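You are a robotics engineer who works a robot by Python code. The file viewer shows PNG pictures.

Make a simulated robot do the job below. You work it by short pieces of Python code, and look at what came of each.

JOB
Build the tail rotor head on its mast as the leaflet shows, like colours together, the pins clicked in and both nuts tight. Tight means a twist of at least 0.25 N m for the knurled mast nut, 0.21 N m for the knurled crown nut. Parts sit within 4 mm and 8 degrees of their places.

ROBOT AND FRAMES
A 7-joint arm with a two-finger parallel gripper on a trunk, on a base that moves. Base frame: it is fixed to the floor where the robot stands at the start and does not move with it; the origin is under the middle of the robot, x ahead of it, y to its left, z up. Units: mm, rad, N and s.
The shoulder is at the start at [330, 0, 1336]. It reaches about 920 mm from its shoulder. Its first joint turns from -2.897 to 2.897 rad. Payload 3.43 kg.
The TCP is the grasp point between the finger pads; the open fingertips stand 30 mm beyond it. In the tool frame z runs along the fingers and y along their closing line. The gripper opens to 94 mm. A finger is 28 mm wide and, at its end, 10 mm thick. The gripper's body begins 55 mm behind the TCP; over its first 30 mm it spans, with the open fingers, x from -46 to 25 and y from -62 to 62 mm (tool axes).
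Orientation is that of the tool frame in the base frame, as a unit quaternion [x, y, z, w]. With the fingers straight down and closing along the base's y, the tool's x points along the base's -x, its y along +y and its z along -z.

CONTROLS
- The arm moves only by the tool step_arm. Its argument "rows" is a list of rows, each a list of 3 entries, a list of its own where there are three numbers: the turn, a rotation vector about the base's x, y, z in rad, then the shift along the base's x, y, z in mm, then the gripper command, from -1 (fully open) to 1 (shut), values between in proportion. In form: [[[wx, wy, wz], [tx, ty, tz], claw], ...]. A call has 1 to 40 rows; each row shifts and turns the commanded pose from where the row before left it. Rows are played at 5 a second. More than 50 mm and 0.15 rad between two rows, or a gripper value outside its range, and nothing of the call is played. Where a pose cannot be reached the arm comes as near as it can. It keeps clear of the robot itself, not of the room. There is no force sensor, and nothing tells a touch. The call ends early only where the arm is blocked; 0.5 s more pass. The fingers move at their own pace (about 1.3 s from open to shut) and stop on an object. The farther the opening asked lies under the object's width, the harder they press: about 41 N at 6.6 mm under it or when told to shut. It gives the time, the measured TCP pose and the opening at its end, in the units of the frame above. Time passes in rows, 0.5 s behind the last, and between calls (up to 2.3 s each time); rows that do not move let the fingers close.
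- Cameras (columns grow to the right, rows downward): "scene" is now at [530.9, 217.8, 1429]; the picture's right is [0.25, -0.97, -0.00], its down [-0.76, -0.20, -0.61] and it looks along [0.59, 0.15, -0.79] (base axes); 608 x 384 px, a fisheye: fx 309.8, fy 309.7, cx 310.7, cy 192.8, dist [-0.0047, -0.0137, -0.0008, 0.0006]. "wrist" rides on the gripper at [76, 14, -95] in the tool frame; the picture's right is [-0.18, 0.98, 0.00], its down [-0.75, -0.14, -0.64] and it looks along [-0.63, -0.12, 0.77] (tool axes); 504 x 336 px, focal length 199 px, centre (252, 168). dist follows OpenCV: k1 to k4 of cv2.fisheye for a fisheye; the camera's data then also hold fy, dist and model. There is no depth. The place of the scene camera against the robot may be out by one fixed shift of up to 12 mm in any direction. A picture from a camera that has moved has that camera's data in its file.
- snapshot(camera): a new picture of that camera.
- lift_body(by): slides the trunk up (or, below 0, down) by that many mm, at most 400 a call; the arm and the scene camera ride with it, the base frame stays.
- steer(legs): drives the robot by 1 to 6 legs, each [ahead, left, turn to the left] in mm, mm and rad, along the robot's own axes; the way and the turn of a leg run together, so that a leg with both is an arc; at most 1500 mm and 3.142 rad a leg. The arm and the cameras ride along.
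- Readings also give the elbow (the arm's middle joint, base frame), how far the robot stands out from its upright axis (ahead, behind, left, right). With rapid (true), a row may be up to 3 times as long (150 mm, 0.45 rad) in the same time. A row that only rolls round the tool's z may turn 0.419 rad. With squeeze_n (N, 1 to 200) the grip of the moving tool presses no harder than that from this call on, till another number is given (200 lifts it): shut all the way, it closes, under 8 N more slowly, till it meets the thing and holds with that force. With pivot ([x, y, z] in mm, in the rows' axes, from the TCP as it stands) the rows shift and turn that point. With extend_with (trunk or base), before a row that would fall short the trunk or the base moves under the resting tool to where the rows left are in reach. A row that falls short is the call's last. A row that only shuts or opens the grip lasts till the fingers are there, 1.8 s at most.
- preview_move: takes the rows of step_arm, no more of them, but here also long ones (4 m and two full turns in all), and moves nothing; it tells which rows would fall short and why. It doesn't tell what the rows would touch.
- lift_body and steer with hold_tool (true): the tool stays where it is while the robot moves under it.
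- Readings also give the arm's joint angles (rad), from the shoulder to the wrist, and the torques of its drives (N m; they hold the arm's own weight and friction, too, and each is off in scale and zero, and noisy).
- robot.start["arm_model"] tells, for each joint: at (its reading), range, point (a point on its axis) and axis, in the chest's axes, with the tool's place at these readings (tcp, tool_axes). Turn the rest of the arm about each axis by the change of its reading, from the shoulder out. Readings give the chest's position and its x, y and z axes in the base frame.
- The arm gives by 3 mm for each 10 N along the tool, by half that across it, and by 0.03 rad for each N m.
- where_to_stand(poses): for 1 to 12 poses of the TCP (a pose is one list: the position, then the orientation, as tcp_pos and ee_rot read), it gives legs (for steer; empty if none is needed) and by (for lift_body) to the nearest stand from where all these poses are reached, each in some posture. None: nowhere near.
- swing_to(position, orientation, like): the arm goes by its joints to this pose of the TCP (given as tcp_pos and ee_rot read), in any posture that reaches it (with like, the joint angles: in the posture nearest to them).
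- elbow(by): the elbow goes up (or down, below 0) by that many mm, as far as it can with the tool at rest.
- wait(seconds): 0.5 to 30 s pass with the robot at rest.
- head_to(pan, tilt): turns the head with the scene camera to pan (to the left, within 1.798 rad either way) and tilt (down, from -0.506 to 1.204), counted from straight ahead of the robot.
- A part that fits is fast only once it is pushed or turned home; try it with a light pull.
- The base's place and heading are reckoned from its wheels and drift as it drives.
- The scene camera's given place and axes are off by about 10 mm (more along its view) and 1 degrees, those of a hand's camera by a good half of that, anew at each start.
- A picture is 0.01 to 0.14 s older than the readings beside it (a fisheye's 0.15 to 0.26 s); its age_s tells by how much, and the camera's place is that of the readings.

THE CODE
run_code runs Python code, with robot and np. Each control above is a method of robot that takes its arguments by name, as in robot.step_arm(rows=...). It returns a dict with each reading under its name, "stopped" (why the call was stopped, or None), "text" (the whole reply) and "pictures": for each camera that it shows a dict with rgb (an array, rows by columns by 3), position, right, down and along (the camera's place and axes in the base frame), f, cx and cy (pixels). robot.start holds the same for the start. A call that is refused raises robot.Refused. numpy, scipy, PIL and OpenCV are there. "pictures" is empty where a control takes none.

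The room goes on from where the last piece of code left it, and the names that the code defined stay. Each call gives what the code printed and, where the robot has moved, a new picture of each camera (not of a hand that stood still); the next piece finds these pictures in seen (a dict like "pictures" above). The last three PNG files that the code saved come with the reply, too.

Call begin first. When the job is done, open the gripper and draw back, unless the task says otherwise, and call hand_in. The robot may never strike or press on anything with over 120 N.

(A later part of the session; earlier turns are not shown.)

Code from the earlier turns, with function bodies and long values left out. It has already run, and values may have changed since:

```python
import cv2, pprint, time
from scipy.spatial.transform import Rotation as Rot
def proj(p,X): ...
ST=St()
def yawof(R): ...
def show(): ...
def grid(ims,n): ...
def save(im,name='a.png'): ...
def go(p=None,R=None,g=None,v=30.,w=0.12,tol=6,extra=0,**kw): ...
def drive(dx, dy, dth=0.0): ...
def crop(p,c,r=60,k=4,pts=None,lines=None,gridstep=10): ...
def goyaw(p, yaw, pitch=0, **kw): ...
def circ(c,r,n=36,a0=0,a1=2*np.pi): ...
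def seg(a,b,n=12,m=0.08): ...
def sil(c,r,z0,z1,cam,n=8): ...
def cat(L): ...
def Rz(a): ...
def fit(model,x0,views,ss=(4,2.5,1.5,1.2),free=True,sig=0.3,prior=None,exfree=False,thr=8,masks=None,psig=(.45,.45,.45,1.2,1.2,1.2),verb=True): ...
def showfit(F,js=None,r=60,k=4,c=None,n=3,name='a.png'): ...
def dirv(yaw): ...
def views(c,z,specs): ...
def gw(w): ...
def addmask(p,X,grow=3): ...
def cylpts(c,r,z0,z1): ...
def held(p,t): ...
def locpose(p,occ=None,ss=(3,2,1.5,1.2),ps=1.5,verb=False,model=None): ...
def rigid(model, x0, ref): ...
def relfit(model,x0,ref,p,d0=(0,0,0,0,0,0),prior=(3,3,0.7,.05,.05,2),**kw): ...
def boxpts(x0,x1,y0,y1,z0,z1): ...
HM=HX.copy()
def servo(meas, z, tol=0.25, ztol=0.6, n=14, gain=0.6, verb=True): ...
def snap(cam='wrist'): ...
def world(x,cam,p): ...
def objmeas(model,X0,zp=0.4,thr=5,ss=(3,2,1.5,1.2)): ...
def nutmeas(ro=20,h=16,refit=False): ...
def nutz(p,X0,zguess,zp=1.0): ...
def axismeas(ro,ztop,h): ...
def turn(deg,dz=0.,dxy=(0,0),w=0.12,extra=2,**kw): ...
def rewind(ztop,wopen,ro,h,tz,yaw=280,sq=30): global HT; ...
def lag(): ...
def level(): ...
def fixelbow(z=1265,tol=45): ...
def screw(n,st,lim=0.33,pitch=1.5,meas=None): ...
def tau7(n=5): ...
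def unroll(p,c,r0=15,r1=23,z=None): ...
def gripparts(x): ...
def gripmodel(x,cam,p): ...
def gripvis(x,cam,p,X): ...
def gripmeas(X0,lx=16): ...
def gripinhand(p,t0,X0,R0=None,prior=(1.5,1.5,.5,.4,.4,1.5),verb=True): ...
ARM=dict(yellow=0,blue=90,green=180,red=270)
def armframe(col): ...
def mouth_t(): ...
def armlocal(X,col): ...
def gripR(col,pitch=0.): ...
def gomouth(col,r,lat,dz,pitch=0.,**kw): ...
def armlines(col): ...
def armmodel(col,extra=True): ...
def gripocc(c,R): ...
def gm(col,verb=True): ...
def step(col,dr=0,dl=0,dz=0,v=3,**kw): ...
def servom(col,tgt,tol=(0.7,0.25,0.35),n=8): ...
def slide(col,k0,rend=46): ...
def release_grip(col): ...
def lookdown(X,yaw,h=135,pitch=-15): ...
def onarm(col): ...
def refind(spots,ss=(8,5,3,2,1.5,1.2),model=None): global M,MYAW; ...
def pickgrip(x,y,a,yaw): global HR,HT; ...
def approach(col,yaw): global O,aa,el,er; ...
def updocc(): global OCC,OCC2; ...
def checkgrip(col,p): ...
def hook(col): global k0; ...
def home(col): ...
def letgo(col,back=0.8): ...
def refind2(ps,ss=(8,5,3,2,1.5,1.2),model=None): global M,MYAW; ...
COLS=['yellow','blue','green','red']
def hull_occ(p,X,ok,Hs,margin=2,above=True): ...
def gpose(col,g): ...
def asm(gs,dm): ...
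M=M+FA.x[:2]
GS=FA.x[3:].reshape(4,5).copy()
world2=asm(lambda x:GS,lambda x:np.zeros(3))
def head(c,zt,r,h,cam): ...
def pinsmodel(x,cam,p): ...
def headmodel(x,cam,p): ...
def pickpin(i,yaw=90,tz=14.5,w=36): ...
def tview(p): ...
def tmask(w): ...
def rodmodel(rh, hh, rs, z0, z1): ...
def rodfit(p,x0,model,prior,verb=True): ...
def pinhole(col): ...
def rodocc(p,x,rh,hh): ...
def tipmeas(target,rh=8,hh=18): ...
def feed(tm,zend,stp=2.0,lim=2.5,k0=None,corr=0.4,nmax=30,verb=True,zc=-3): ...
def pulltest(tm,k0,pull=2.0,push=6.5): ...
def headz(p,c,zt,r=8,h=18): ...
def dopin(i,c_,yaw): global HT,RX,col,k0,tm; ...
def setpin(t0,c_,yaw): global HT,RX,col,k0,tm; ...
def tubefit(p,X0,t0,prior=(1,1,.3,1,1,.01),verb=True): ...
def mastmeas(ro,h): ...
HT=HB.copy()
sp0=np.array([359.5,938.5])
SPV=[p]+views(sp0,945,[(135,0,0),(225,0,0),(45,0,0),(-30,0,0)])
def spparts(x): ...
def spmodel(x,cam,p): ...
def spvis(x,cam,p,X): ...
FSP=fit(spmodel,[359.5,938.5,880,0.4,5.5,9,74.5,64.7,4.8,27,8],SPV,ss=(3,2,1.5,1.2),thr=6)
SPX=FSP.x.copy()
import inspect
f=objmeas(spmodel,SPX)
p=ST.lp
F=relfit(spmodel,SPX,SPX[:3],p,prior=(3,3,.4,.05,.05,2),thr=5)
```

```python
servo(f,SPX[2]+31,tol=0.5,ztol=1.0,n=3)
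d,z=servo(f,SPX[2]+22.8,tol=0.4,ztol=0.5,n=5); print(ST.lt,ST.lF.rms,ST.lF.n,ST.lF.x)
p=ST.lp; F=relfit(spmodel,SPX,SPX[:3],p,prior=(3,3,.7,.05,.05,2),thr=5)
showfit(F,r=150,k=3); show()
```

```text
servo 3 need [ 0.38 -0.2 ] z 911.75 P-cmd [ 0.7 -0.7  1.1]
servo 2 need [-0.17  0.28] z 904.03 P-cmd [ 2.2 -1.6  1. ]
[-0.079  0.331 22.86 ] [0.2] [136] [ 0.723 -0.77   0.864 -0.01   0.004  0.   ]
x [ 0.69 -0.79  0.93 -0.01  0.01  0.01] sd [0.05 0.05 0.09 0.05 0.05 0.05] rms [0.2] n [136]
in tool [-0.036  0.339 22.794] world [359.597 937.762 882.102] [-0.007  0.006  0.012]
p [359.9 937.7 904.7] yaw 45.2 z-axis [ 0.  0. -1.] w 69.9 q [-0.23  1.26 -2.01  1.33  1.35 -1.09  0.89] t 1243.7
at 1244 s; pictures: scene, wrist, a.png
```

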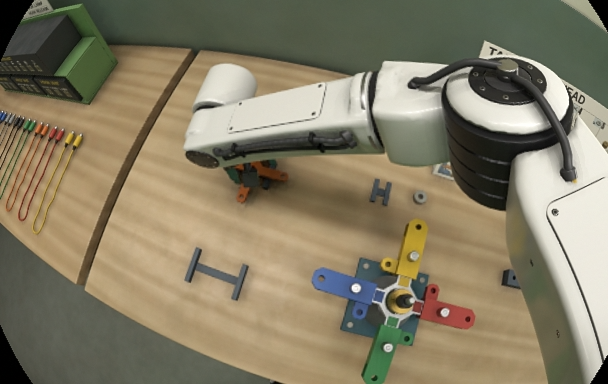

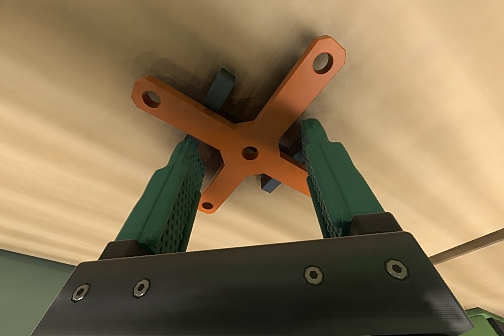

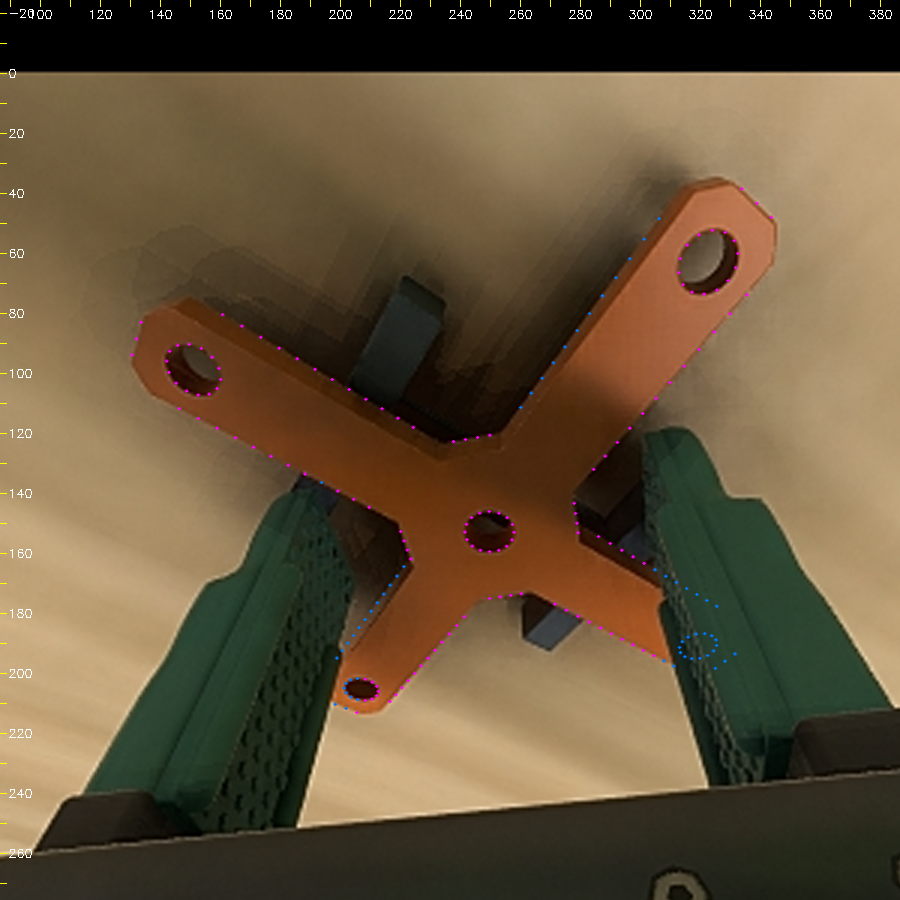

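```python
go(g=gw(58),extra=3); go(g=1.0,squeeze_n=40,extra=3); print('w',ST.w)
p=snap(); F=relfit(spmodel,SPX,SPX[:3],p,d0=np.r_[F.x[:3],0,0,0],prior=(3,3,1,2,2,3),thr=5)
go(ST.cp+[0,0,10],v=2,extra=1); go(ST.cp+[0,0,30],v=8,extra=2)
p=snap(); F=relfit(spmodel,SPX,SPX[:3],p,d0=np.r_[held(p,F.t)-SPX[:3],0,0,0],prior=(3,3,1,2,2,3),thr=5); print(F.tR, ST.w)
showfit(F,r=150,k=3); show()
```

```text
w 52.1
x [ 0.99 -1.1   1.41  0.39  0.6  -0.12] sd [0.06 0.07 0.12 0.27 0.39 0.15] rms [0.19] n [110]
in tool [ 0.175 -0.562 22.749] world [359.902 937.461 882.583] [ 0.391  0.595 -0.118]
x [ 0.63 -0.27 39.53 -0.1   0.44 -0.29] sd [0.06 0.06 0.12 0.26 0.36 0.14] rms [0.15] n [110]
in tool [ 0.115 -0.51  22.893] world [359.543 938.289 920.705] [-0.096  0.445 -0.285]
[[-0.7   -0.714 -0.005]
 [-0.714  0.7   -0.003]
 [ 0.006  0.002 -1.   ]] 52.1
p [359.7 938.2 943.9] yaw 45.3 z-axis [-0.003 -0.    -1.   ] w 52.1 q [-0.2   1.32 -1.98  1.42  1.37 -1.14  0.92] t 1249.6
at 1250 s; pictures: scene, wrist, a.png
```

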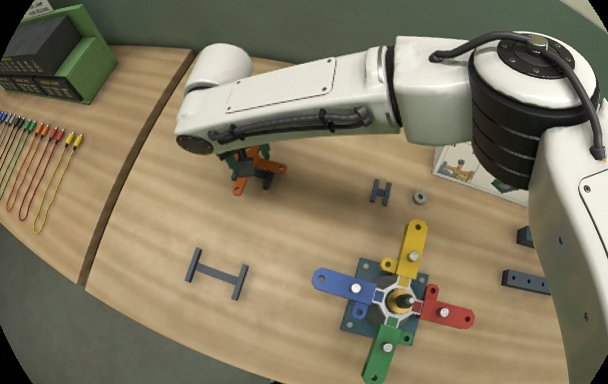

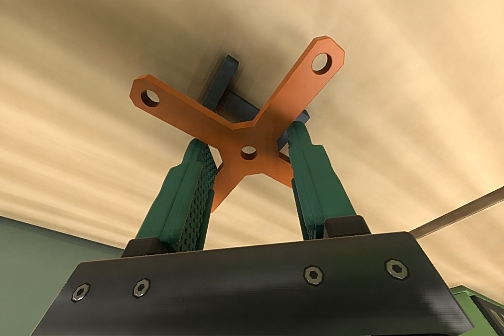

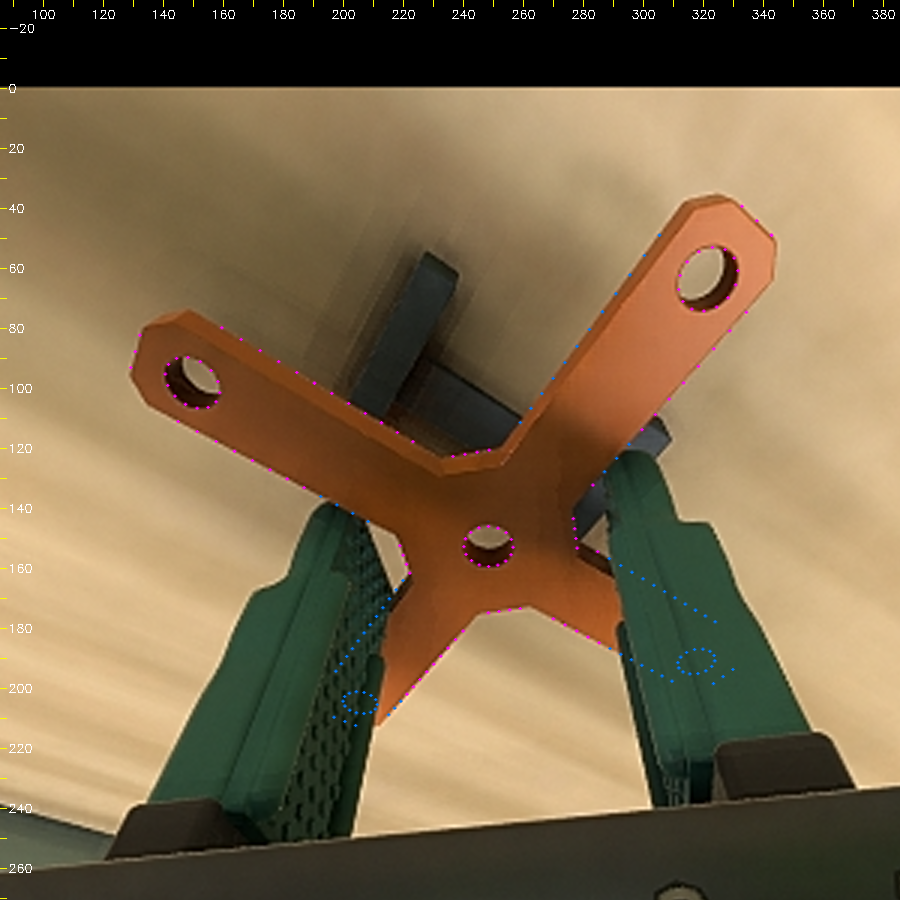

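```python
ST0=F.t.copy(); SR0=F.tR.copy()
go([340,920,1085],v=20,extra=1); drive(0,-305); level(); fixelbow(); show()
def spmask(p,t=None,tR=None,grow=3):
    t=ST0 if t is None else t; tR=SR0 if tR is None else tR
    c=held(p,t); R=p['R']@tR
    for k in range(2):
        addmask(p,boxpts(-75,75,-9.2,9.2,-8,0)@(R@Rz(k*np.pi/2)).T+c,grow)
    addmask(p,cylpts([0,0],21,-8,0)@R.T+c,grow)
SYAW=np.degrees(yawof(ST.R))-np.degrees(np.arctan2((ST.R@SR0)[1,0],(ST.R@SR0)[0,0])); print('tool yaw - spider yaw',SYAW)
ps=[]
for off,y in [((45,25,1080),74.7),((5,-5,1075),74.7)]:
    goyaw(np.r_[M,0]+off,y,extra=2); p=snap(); spmask(p); ps.append(p)
Mo=M.copy(); F=refind2(ps,model=world2); print(M-Mo); showfit(F,r=160,k=2)
```

```text
base [-369.077  229.909    0.   ] -0.007 shoulder [ -39.738  229.983 1406.8  ]
elbow 1380.6 -> 1266.1
p [ 342.   618.3 1085.2] yaw 45.2 z-axis [-0.001  0.001 -1.   ] w 51.9 q [-0.04  1.17 -1.51  1.75  1.18 -1.7   0.96] t 1257.6
tool yaw - spider yaw 45.59815395927534
x [-0.46 -1.64 -0.34] sd [0.33 0.34 0.06] rms [0.13, 0.19] n [78, 147]
M [182.869 619.762] 0.32415205569009015
[-0.458 -1.64 ]
at 1260 s; pictures: scene, wrist, a.png
```

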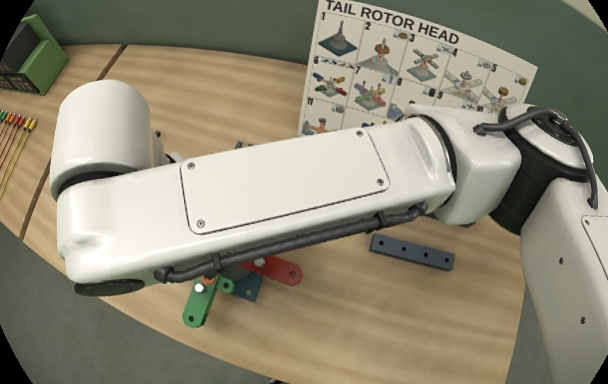

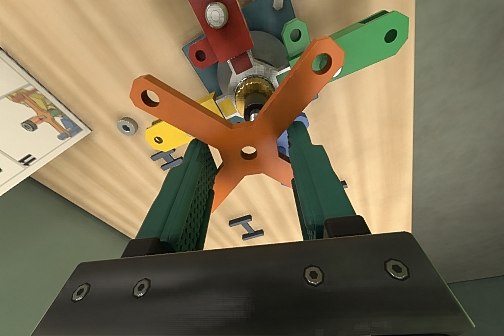

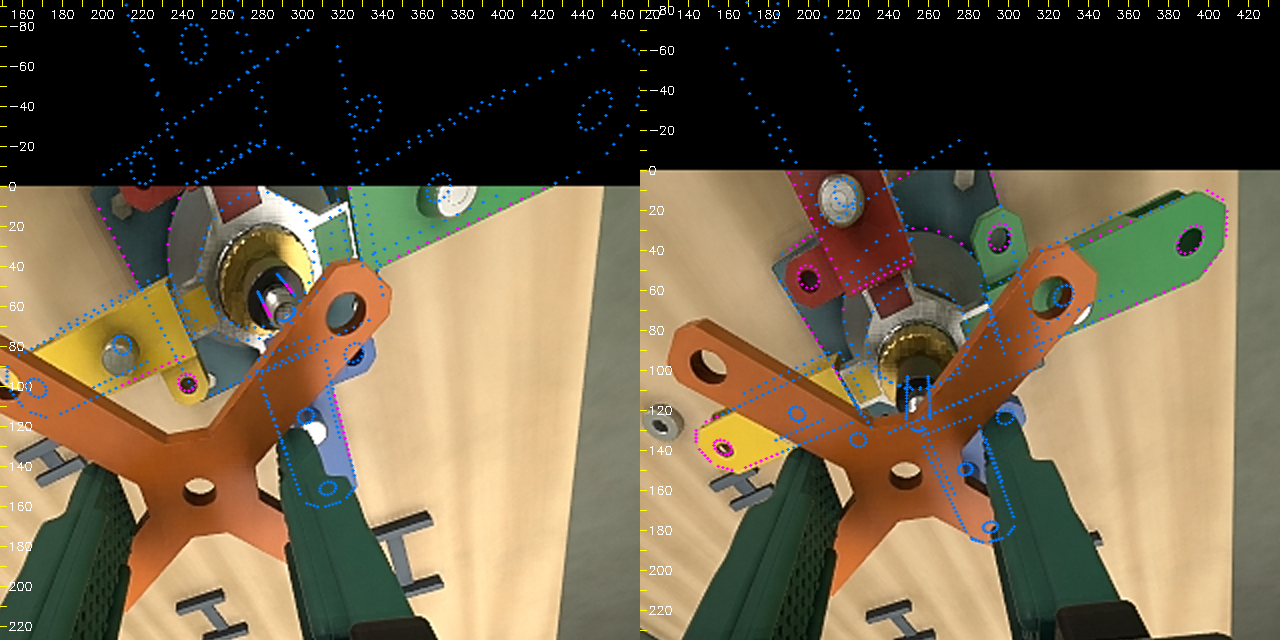

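```python
def spin(p,verb=True):
    global ST0,SR0,HT
    q={k:v for k,v in p.items() if k not in ('mask','occ')}
    R=q['R']@SR0; c=held(q,ST0)
    F=fit(rigid(spmodel,SPX,SPX[:3]),np.r_[c-SPX[:3],np.degrees(Rot.from_matrix(R).as_rotvec())],[q],free=False,prior=[2,2,1,1.5,1.5,2],thr=5,ss=(2.5,1.5,1.2),verb=verb)
    ST0=q['R'].T@(SPX[:3]+F.x[:3]-q['P']); SR0=q['R'].T@Rot.from_rotvec(np.radians(F.x[3:])).as_matrix(); HT=ST0+SR0@np.array([0,0,-8.])
    if verb: print('spider in tool',ST0,'bottom',HT,'axis',SR0[:,2].round(3))
    return F
def spmeas():
    p=snap(); spmask(p); F=locpose(p,model=world2); ST.lp=p; ST.lF=F; ST.k=p['P']-ST.cp
    b=held(p,HT); R=p['R']@SR0; a=np.degrees(np.arctan2(R[1,0],R[0,0]))+SPX[3]; ST.da=(HM[3]+31.1-a+45)%90-45; ST.tilt=np.degrees(R[:2,2])
    return M-b[:2],b[2]-1019
goyaw(np.r_[M,1062],74.9,extra=2,v=10)
p=snap(); spin(p)
d,z=spmeas(); print(d,z,ST.da,ST.tilt,ST.lF.rms,ST.lF.n,ST.lF.dd)
servo(spmeas,5,tol=0.35,ztol=1,n=6); print(ST.da,ST.tilt,ST.lF.rms,ST.lF.n,ST.lF.dd)
showfit(ST.lF,r=170,k=3)
```

```text
x [-177.38 -317.77  156.54   -0.05    0.14   29.15] sd [0.06 0.07 0.13 0.19 0.42 0.14] rms [0.19] n [106]
spider in tool [ 0.042 -0.53  22.939] bottom [ 0.065 -0.521 30.939] axis [-0.003 -0.001 -1.   ]
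[ 0.918 -0.979] 11.391128559675735 -0.30637149284687837 [0.045 0.054] [0.18] [151] [ 0.398 -0.051  0.683  0.566 -1.298  0.288]
servo 2 need [ 0.09 -0.12] z 5.58 P-cmd [-1.6  1.4  0.3]
-0.30017560024688805 [-0.003  0.078] [0.21] [156] [-0.906  0.216  0.545  0.692 -1.531  0.204]
at 1263 s; pictures: scene, wrist, a.png
```

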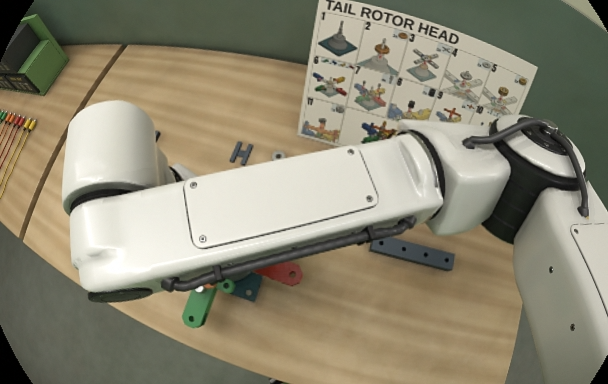

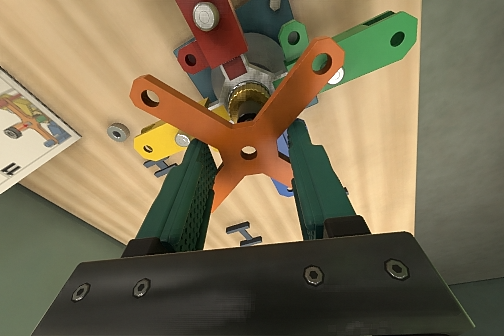

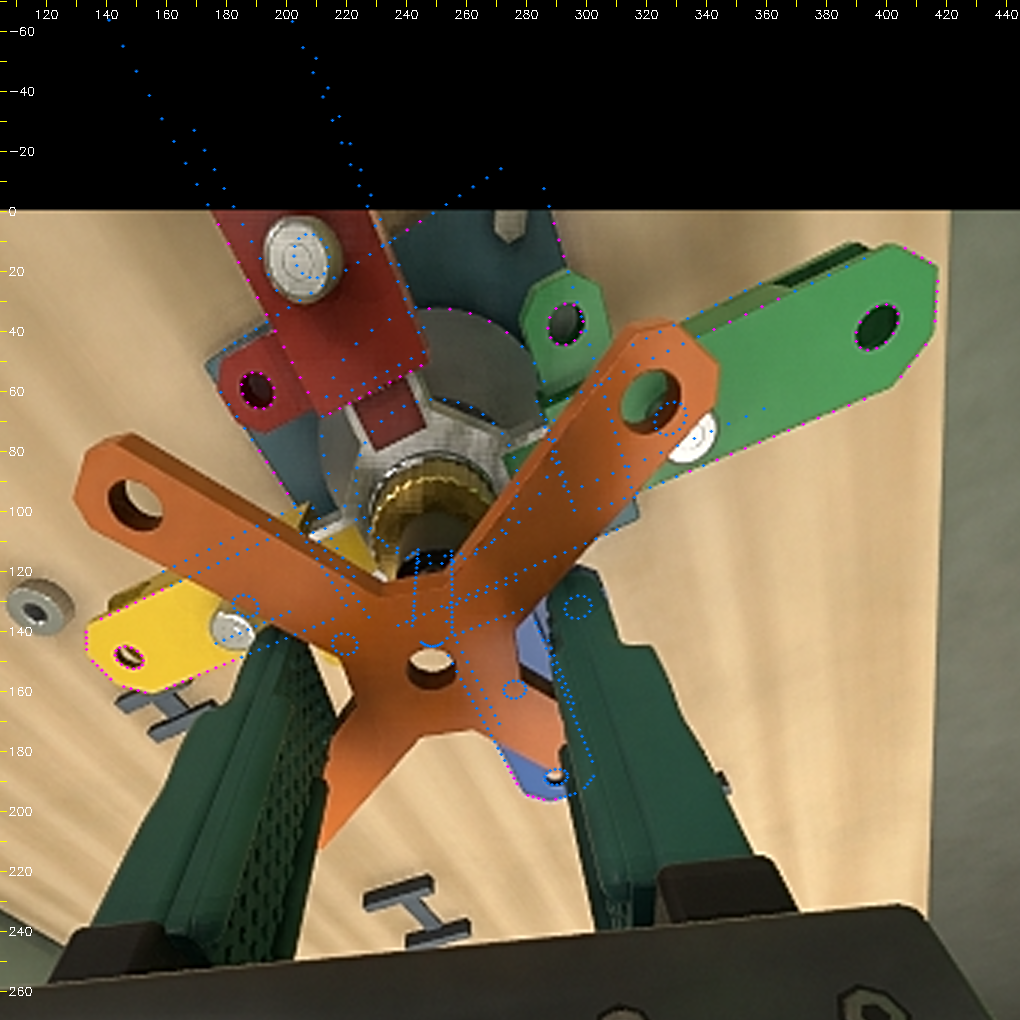

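```python
turn(ST.da); servo(spmeas,1.8,tol=0.25,ztol=0.6,n=8); print(ST.da,ST.tilt)
ok,z,k0=feed(spmeas,-9,stp=1.5,lim=2.0); print(ok,z,ST.da)
showfit(ST.lF,r=170,k=3)
```

```text
servo 4 need [0.05 0.01] z 1.73 P-cmd [-1.4  0.8  0.1]
-0.30826896534550485 [0.027 0.112]
z 0.57 [-0.19 -0.05] held back [0.2 0.  0.3] [19.14  3.76] [0.19]
z -1.04 [0.5  0.09] held back [-0.4 -0.1  0.2] [19.    3.55] [0.2]
z -2.82 [ 0.2  -0.04] held back [-0.3  0.  -0.1] [19.27  3.39] [0.17]
z -3.51 [ 0.01 -0.06] held back [-0.2  0.1  0.7] [19.44  3.56] [0.23]
z -5.28 [-0.1  -0.04] held back [-0.1  0.   0.5] [19.76  3.89] [0.22]
z -7.07 [-0.14 -0.2 ] held back [-0.   0.2  0.2] [19.32  3.06] [0.21]
z -8.71 [ 0.15 -0.04] held back [-0.3  0.1  0.1] [18.98  3.72] [0.18]
True -8.705954591471937 -0.26935586191650884
at 1270 s; pictures: scene, wrist, a.png
```

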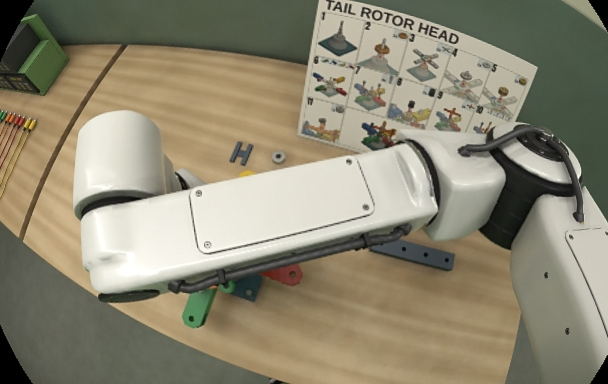

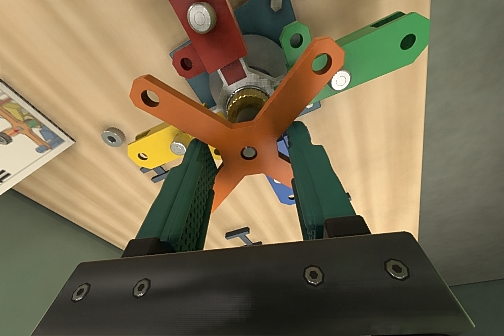

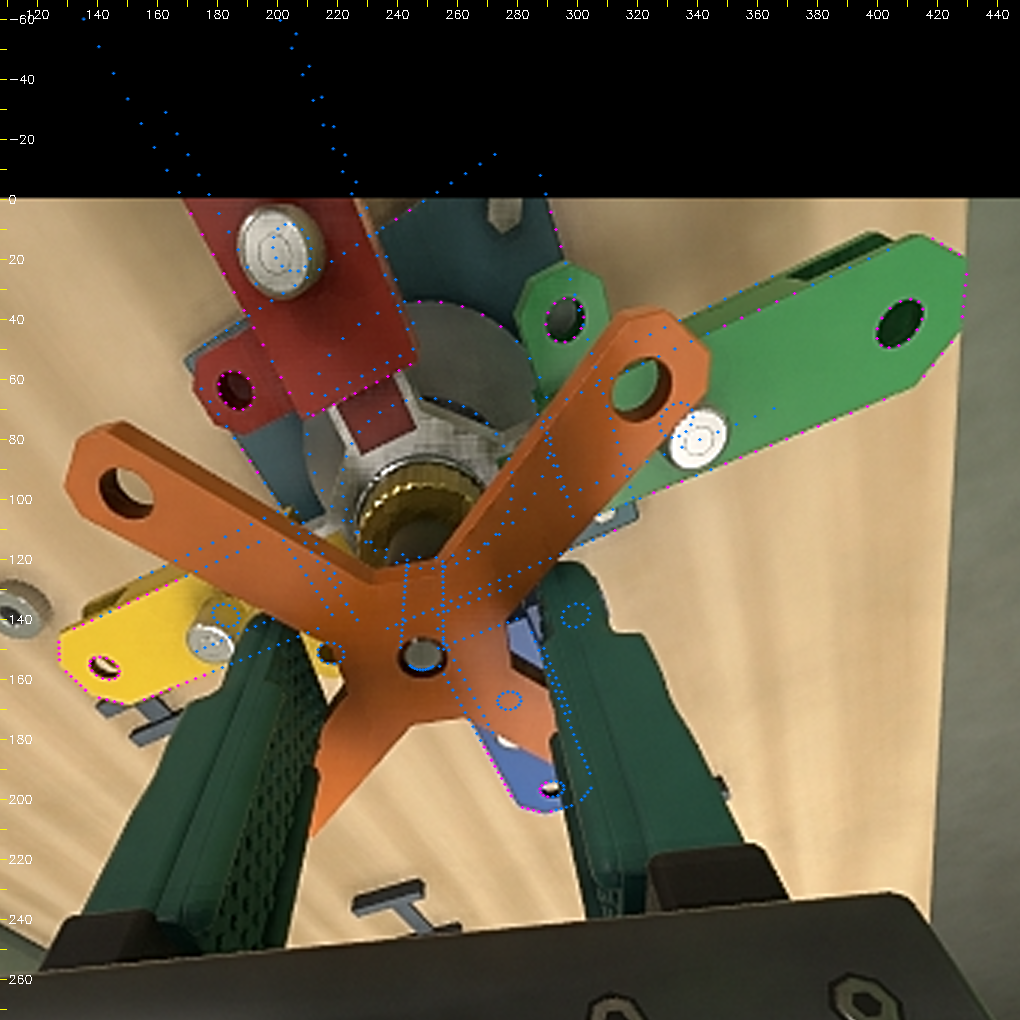

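```python
ok,z,k0=feed(spmeas,-21,stp=2.0,lim=2.0,k0=k0); print(ok,z,ST.da)
if ok:
    ok,z,k0=feed(spmeas,-28,stp=1.2,lim=1.6,k0=k0); print(ok,z,ST.da)
spin(ST.lp)
showfit(ST.lF,r=170,k=3)
```

```text
z -10.62 [0.01 0.45] held back [-0.2 -0.4  0.1] [19.65  3.4 ] [0.22]
z -12.78 [-0.08  0.19] held back [-0.1 -0.2 -0. ] [19.46  3.54] [0.19]
z -14.09 [-0.11 -0.08] held back [-0.1  0.   0.7] [19.55  3.62] [0.19]
z -16.62 [-0.09 -0.07] held back [-0.   0.   0.1] [19.72  3.36] [0.19]
z -18.29 [-0.07 -0.11] held back [-0.   0.1  0.5] [19.38  3.21] [0.21]
z -20.41 [ 0.09 -0.06] held back [-0.2  0.   0.4] [19.55  3.27] [0.23]
z -20.93 [-0.03 -0.01] held back [-0.1 -0.   0.6] [19.47  3.08] [0.22]
True -20.929692575002036 -0.29060199801137543
z -21.97 [-0.12  0.28] held back [ 0.  -0.3  0.8] [20.18  3.15] [0.18]
z -23.25 [-0.22  0.32] held back [ 0.2 -0.4  0.7] [19.66  3.66] [0.25]
z -24.57 [-0.08  0.11] held back [ 0.  -0.2  0.6] [18.84  3.39] [0.26]
z -24.63 [-0.08  0.08] held back [ 0.1 -0.2  1.7] [18.48  2.28] [0.24]
False -24.627991590849433 -0.2968897424749173
x [-175.97 -318.95  121.28   -0.      0.36   29.27] sd [0.06 0.07 0.12 0.19 0.41 0.14] rms [0.17] n [102]
spider in tool [ 0.138 -0.531 22.861] bottom [ 0.169 -0.484 30.861] axis [-0.004 -0.006 -1.   ]
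at 1277 s; pictures: scene, wrist, a.png
```

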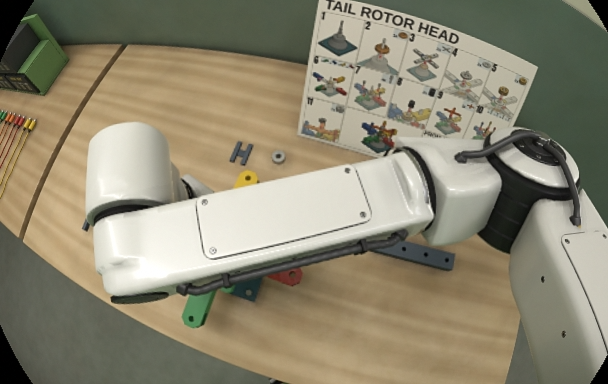

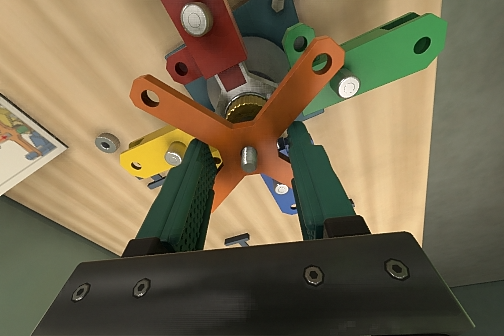

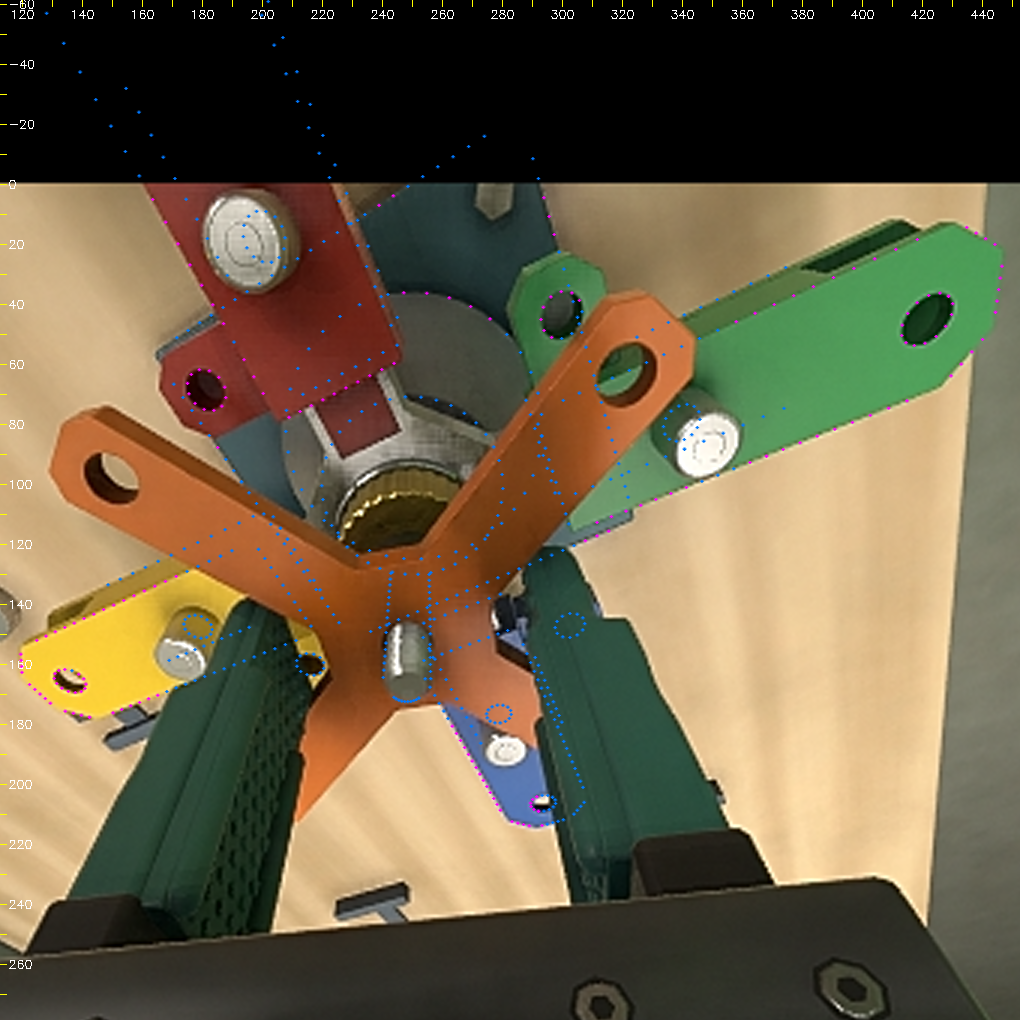

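```python
for i in range(2):
    go(ST.cp+[0,0,-1.0],v=2,extra=2,tol=20); d,z=spmeas(); print(round(z,2),d,(ST.k-k0).round(1),ST.tau[[1,3]],ST.da)
spin(ST.lp)
go(ST.cp+[0,0,2.8],v=2,extra=2,tol=20); d,z=spmeas(); print(round(z,2),d,(ST.k-k0).round(1),ST.tau[[1,3]],ST.da)
turn(ST.da*1.2); d,z=spmeas(); print(round(z,2),d,(ST.k-k0).round(1),ST.tau[[1,3]],ST.da)
```

```text
-24.58 [-0.01   0.135] [ 0.  -0.1  2.7] [19.01  2.14] -0.4082160753907118
-24.59 [-0.015  0.113] [ 0.  -0.1  3.7] [18.17  0.98] -0.41770138290791436
x [-175.98 -318.88  121.21   -0.02    0.38   29.28] sd [0.06 0.07 0.12 0.19 0.41 0.13] rms [0.19] n [103]
spider in tool [ 0.125 -0.523 22.884] bottom [ 0.159 -0.474 30.884] axis [-0.004 -0.006 -1.   ]
-24.59 [-0.014  0.096] [ 0.  -0.1  0.9] [18.93  2.7 ] -0.43285351322900567
-24.49 [-0.216  0.176] [ 0.3 -0.2  1. ] [18.72  2.37] 0.008962526830785578
at 1280 s; pictures: scene, wrist
```

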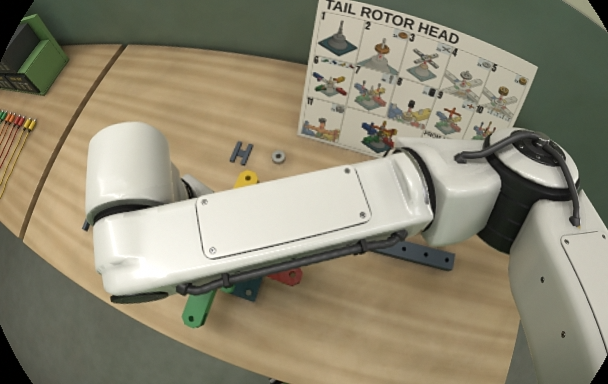

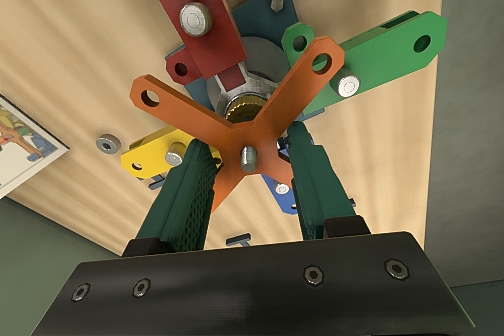

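```python
go(g=gw(68),extra=3,tol=9); go(ST.cp+[0,0,45],v=8,extra=1); go(g=gw(94),extra=2)
SP=SPX.copy(); SP[:4]=[M[0],M[1],1002.3,HM[3]+31.1]
def spocc(S):
    R=Rz(np.radians(S[3])); return [boxpts(-75,75,-9.2,9.2,-8,0)@(R@Rz(k*np.pi/2)).T+S[:3] for k in range(2)]+[cylpts(S[:2],20,S[2]-8,S[2])]
ps=views(np.r_[M,0],1065,[(75,20,0),(10,20,0),(140,20,0),(200,20,0)])
for p in ps: locpose(p,spocc(SP),model=world2)
F=fit(spmodel,SP,ps,free=False,prior=[1,1,2,2,.3,.3,.3,.3,.3,.3,1],thr=5); showfit(F,r=130,k=2,n=2)
```

```text
x [ 183.15  619.96 1002.     29.22    5.61    8.89   74.41   64.46    4.64   26.98    7.59] sd [0.03 0.03 0.08 0.03 0.08 0.05 0.09 0.05 0.03 0.1  0.17] rms [0.14, 0.14, 0.27, 0.38] n [182, 143, 140, 122]
at 1294 s; pictures: scene, wrist, a.png
```

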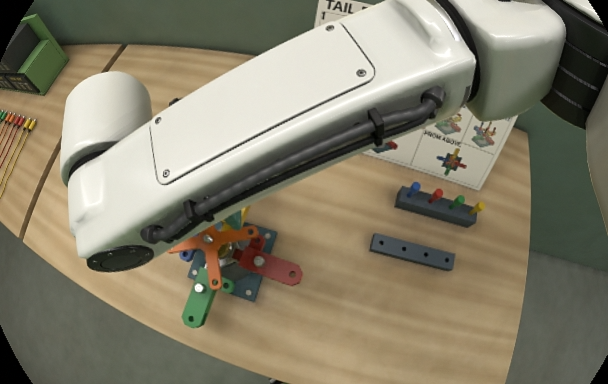

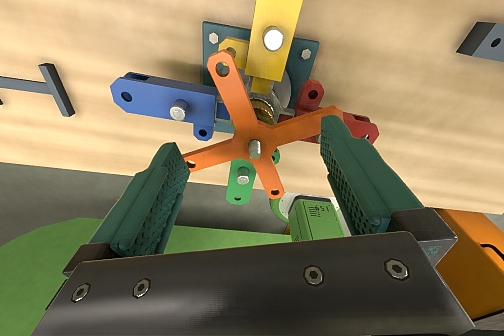

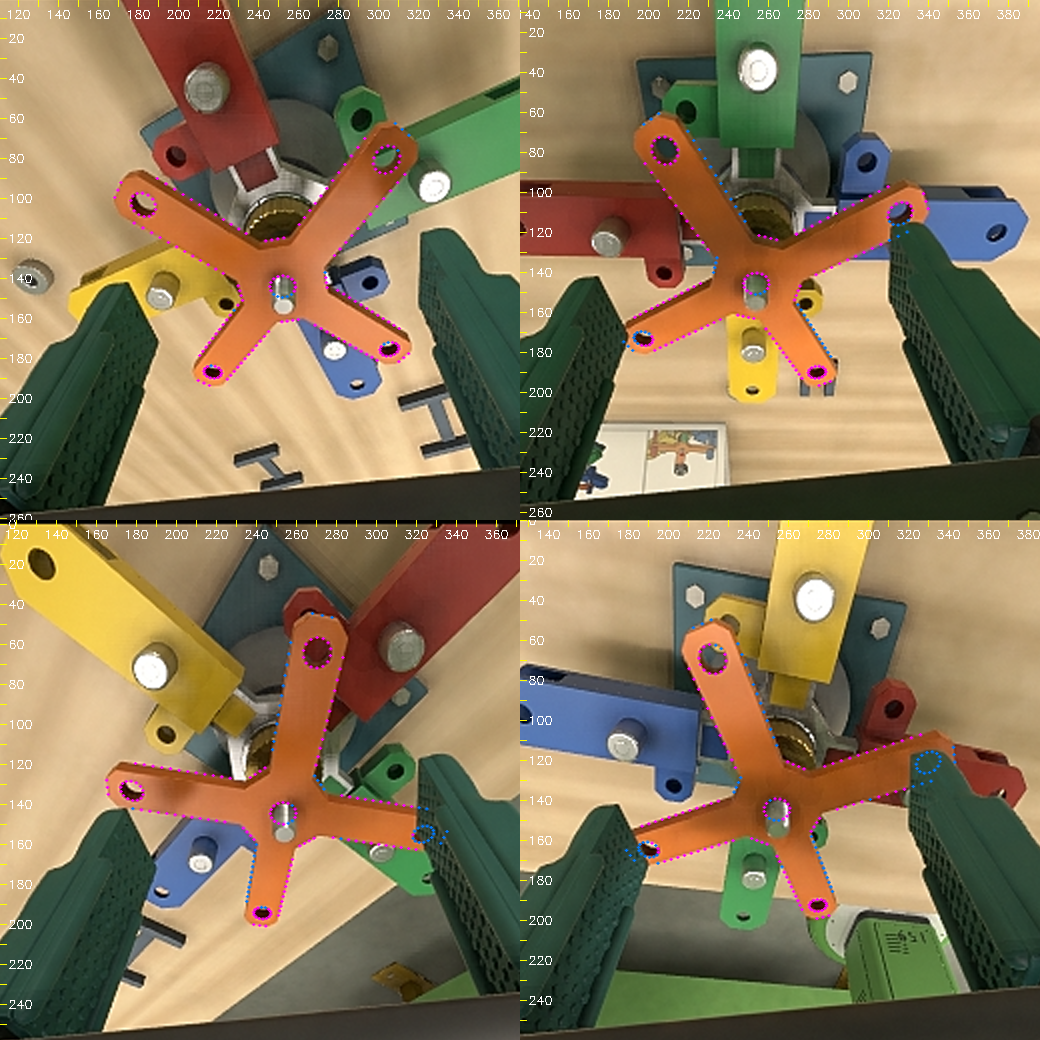

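```python
SP=F.x.copy(); SP[4]=5.4
def horn0(col):
    c,R=gpose(col,GS[COLS.index(col)]); return c+R@np.array([-20.1,33.3,-9.])
def sphole(col,S=None):
    S=SP if S is None else S
    k=round((HM[3]+ARM[col]+31.1-S[3])/90); return S[:3]+S[7]*dirv(S[3]+90*k)
print(COLS,ARM)
HH={}
for col in COLS:
    h=horn0(col)
    m=lambda x,cam,p: circ(x[:3],x[3],20)
    m.vis=lambda x,cam,p,X: world2.vis([],cam,p,X)|True
    vs=[p for p in ps]
    G=fit(m,np.r_[h,4.9],vs,free=False,prior=[1,1,1,.5],thr=6,ss=(2,1.5,1.2)); HH[col]=G.x
    print(col,'model',h.round(2),'spider hole',sphole(col).round(2),'diff',(G.x[:2]-sphole(col)[:2]).round(2))
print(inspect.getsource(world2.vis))
```

```text
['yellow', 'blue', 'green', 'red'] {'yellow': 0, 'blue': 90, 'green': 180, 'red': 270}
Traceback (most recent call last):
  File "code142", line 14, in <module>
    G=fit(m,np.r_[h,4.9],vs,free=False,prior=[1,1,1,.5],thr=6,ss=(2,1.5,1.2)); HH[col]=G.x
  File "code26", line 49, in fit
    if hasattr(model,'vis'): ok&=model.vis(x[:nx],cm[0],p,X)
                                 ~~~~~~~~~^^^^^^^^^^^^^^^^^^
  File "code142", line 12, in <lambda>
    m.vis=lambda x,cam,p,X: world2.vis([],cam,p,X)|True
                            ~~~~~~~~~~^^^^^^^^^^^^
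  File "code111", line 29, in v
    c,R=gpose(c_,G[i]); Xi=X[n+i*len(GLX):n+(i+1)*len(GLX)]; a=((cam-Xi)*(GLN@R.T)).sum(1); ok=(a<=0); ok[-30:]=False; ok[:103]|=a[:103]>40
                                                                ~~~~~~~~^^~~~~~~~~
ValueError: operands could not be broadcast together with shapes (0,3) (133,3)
at 1294 s; pictures: none, as the robot has not moved
```

```python
def inhull(p,X,H,grow=2):
    uv=proj(p,X); h=cv2.convexHull(proj(p,H).astype(np.float32))
    return np.array([cv2.pointPolygonTest(h,(float(a),float(b)),True)>-grow for a,b in uv])
for col in COLS:
    h=horn0(col)
    m=lambda x,cam,p: circ(x[:3],x[3],20)
    def v(x,cam,p,X):
        ok=np.ones(len(X),bool)
        for H in spocc(SP): ok&=~inhull(p,X,H)
        return ok
    m.vis=v
    G=fit(m,np.r_[h,4.9],ps,free=False,prior=[1,1,1,.5],thr=6,ss=(2,1.5,1.2)); HH[col]=G.x
    print(col,'model',h.round(2),'spider hole',sphole(col).round(2),'diff',(G.x[:2]-sphole(col)[:2]).round(2))
```

```text
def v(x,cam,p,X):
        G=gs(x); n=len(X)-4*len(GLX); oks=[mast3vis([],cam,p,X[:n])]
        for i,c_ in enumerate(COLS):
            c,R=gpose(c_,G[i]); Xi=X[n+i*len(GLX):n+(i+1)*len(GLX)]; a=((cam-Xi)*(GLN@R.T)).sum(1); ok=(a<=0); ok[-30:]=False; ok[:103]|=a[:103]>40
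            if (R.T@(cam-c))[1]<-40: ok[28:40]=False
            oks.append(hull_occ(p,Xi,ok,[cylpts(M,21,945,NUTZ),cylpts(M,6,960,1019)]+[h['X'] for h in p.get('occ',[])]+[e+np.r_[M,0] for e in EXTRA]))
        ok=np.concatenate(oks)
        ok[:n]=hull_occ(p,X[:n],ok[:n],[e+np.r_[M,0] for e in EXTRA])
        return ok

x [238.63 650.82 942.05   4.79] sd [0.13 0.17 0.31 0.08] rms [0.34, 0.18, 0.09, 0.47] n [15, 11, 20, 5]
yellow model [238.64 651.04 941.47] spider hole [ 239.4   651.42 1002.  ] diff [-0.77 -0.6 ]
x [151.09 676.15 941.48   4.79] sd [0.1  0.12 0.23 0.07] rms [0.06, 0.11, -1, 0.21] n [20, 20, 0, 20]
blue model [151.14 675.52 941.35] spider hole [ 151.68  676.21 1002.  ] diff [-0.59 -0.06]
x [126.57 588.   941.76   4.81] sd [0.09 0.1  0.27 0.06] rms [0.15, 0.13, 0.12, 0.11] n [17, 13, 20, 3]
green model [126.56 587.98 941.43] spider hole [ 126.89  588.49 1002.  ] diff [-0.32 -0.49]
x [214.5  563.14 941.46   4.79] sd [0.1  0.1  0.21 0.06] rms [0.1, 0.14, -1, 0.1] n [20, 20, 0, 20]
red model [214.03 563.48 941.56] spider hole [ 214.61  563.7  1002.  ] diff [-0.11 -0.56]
at 1294 s; pictures: none, as the robot has not moved
```

```python
goyaw([230,540,1075],120,extra=0); goyaw([370,330,1060],90,extra=1); fixelbow()
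lp=[]
for c,y in [((386,345,1000),90),((386,265,1000),90),((370,265,1000),30),((365,300,1000),0),((365,225,1000),0)]:
    goyaw(c,y,extra=2); lp.append(snap())
show()
save(grid([p['rgb'] for p in lp],3))
```

```text
elbow 1347.6 -> 1276.9
p [ 365.1  225.9 1000.7] yaw 0.1 z-axis [-0.004  0.003 -1.   ] w 94.1 q [ 1.09  1.   -1.83  2.16  0.96 -1.69  1.1 ] t 1309.0
at 1309 s; pictures: scene, wrist, a.png
```

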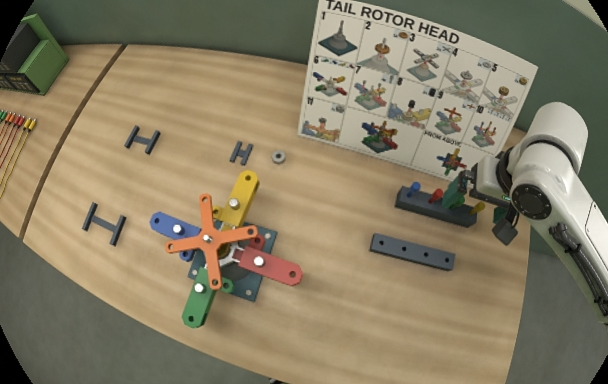

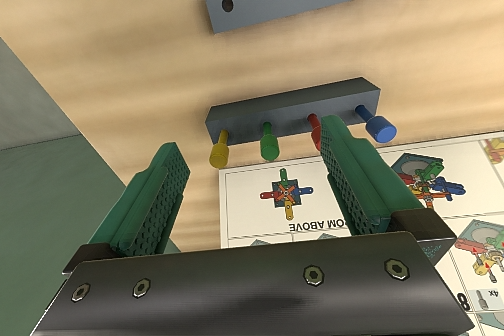

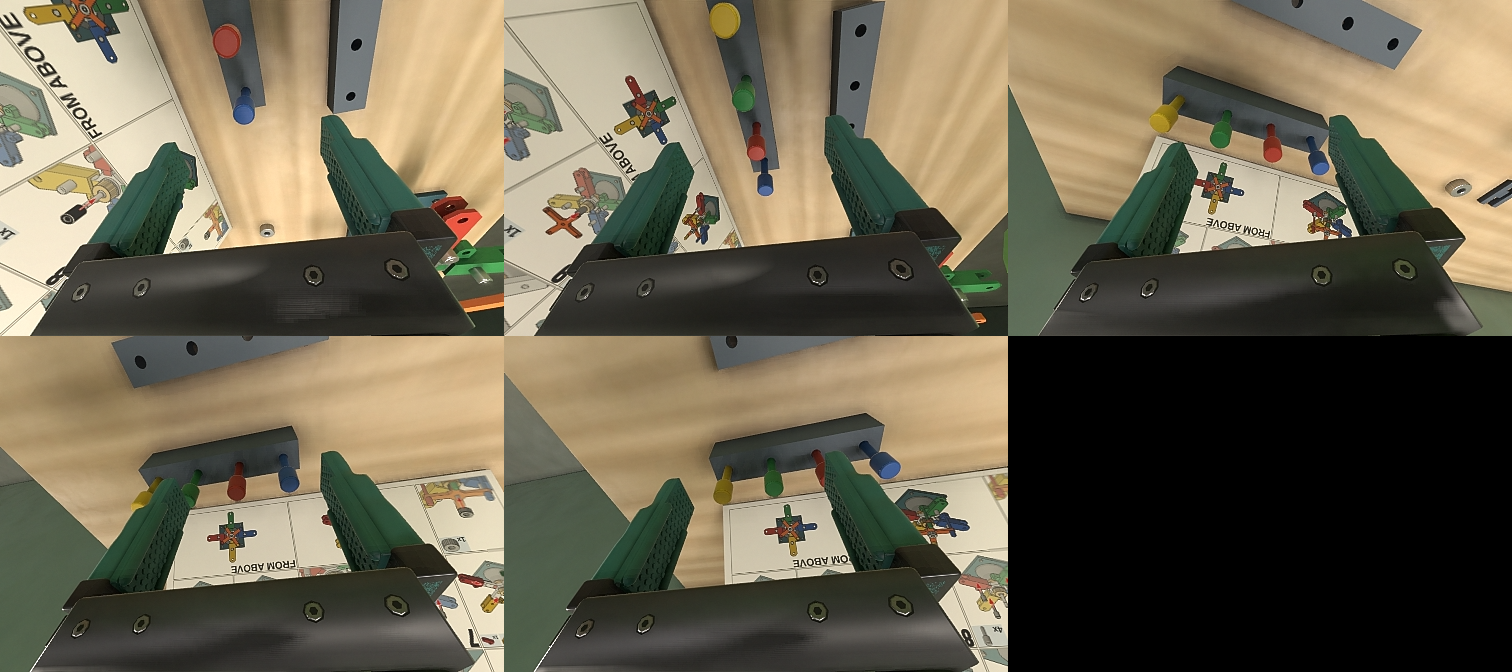

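```python
LCOL=['blue','red','green','yellow']
def linksmodel(x,cam,p):
    L=[]
    for j in range(4):
        L+=head(x[2*j:2*j+2],x[8],x[9],x[10],cam)+sil(x[2*j:2*j+2],x[11],901,912,cam,4)
    return cat(L)
x0=np.r_[386.5,329.5,386.5,284.5,386.5,239.5,387,194.5,948.5,7.5,22,3.5]
F=fit(linksmodel,x0,lp,ss=(6,4,2.5,1.5,1.2),prior=[4]*8+[2,1,3,.5],thr=5); LX=F.x.copy(); print(F.d.round(2))
showfit(F,r=110,k=3,n=2,js=[1,2,3,4])
```

```text
x [386.11 328.66 386.5  283.67 386.71 238.69 387.31 193.65 948.9    7.87  18.04   3.92] sd [0.31 0.35 0.31 0.24 0.31 0.21 0.32 0.3  0.53 0.04 0.17 0.05] rms [0.32, 0.26, 0.16, 0.18, 0.18] n [81, 150, 166, 122, 133]
[[ 0.12 -0.13 -0.42  0.16  0.   -0.25]
 [-0.17  0.01  0.04  0.48 -0.19  0.87]
 [ 0.64 -0.55  0.19 -0.08 -0.36 -0.36]
 [-0.28  0.1   0.73  0.08 -0.04 -0.7 ]
 [-0.31  0.61 -0.55 -0.16  0.1   0.56]]
at 1309 s; pictures: a.png
```

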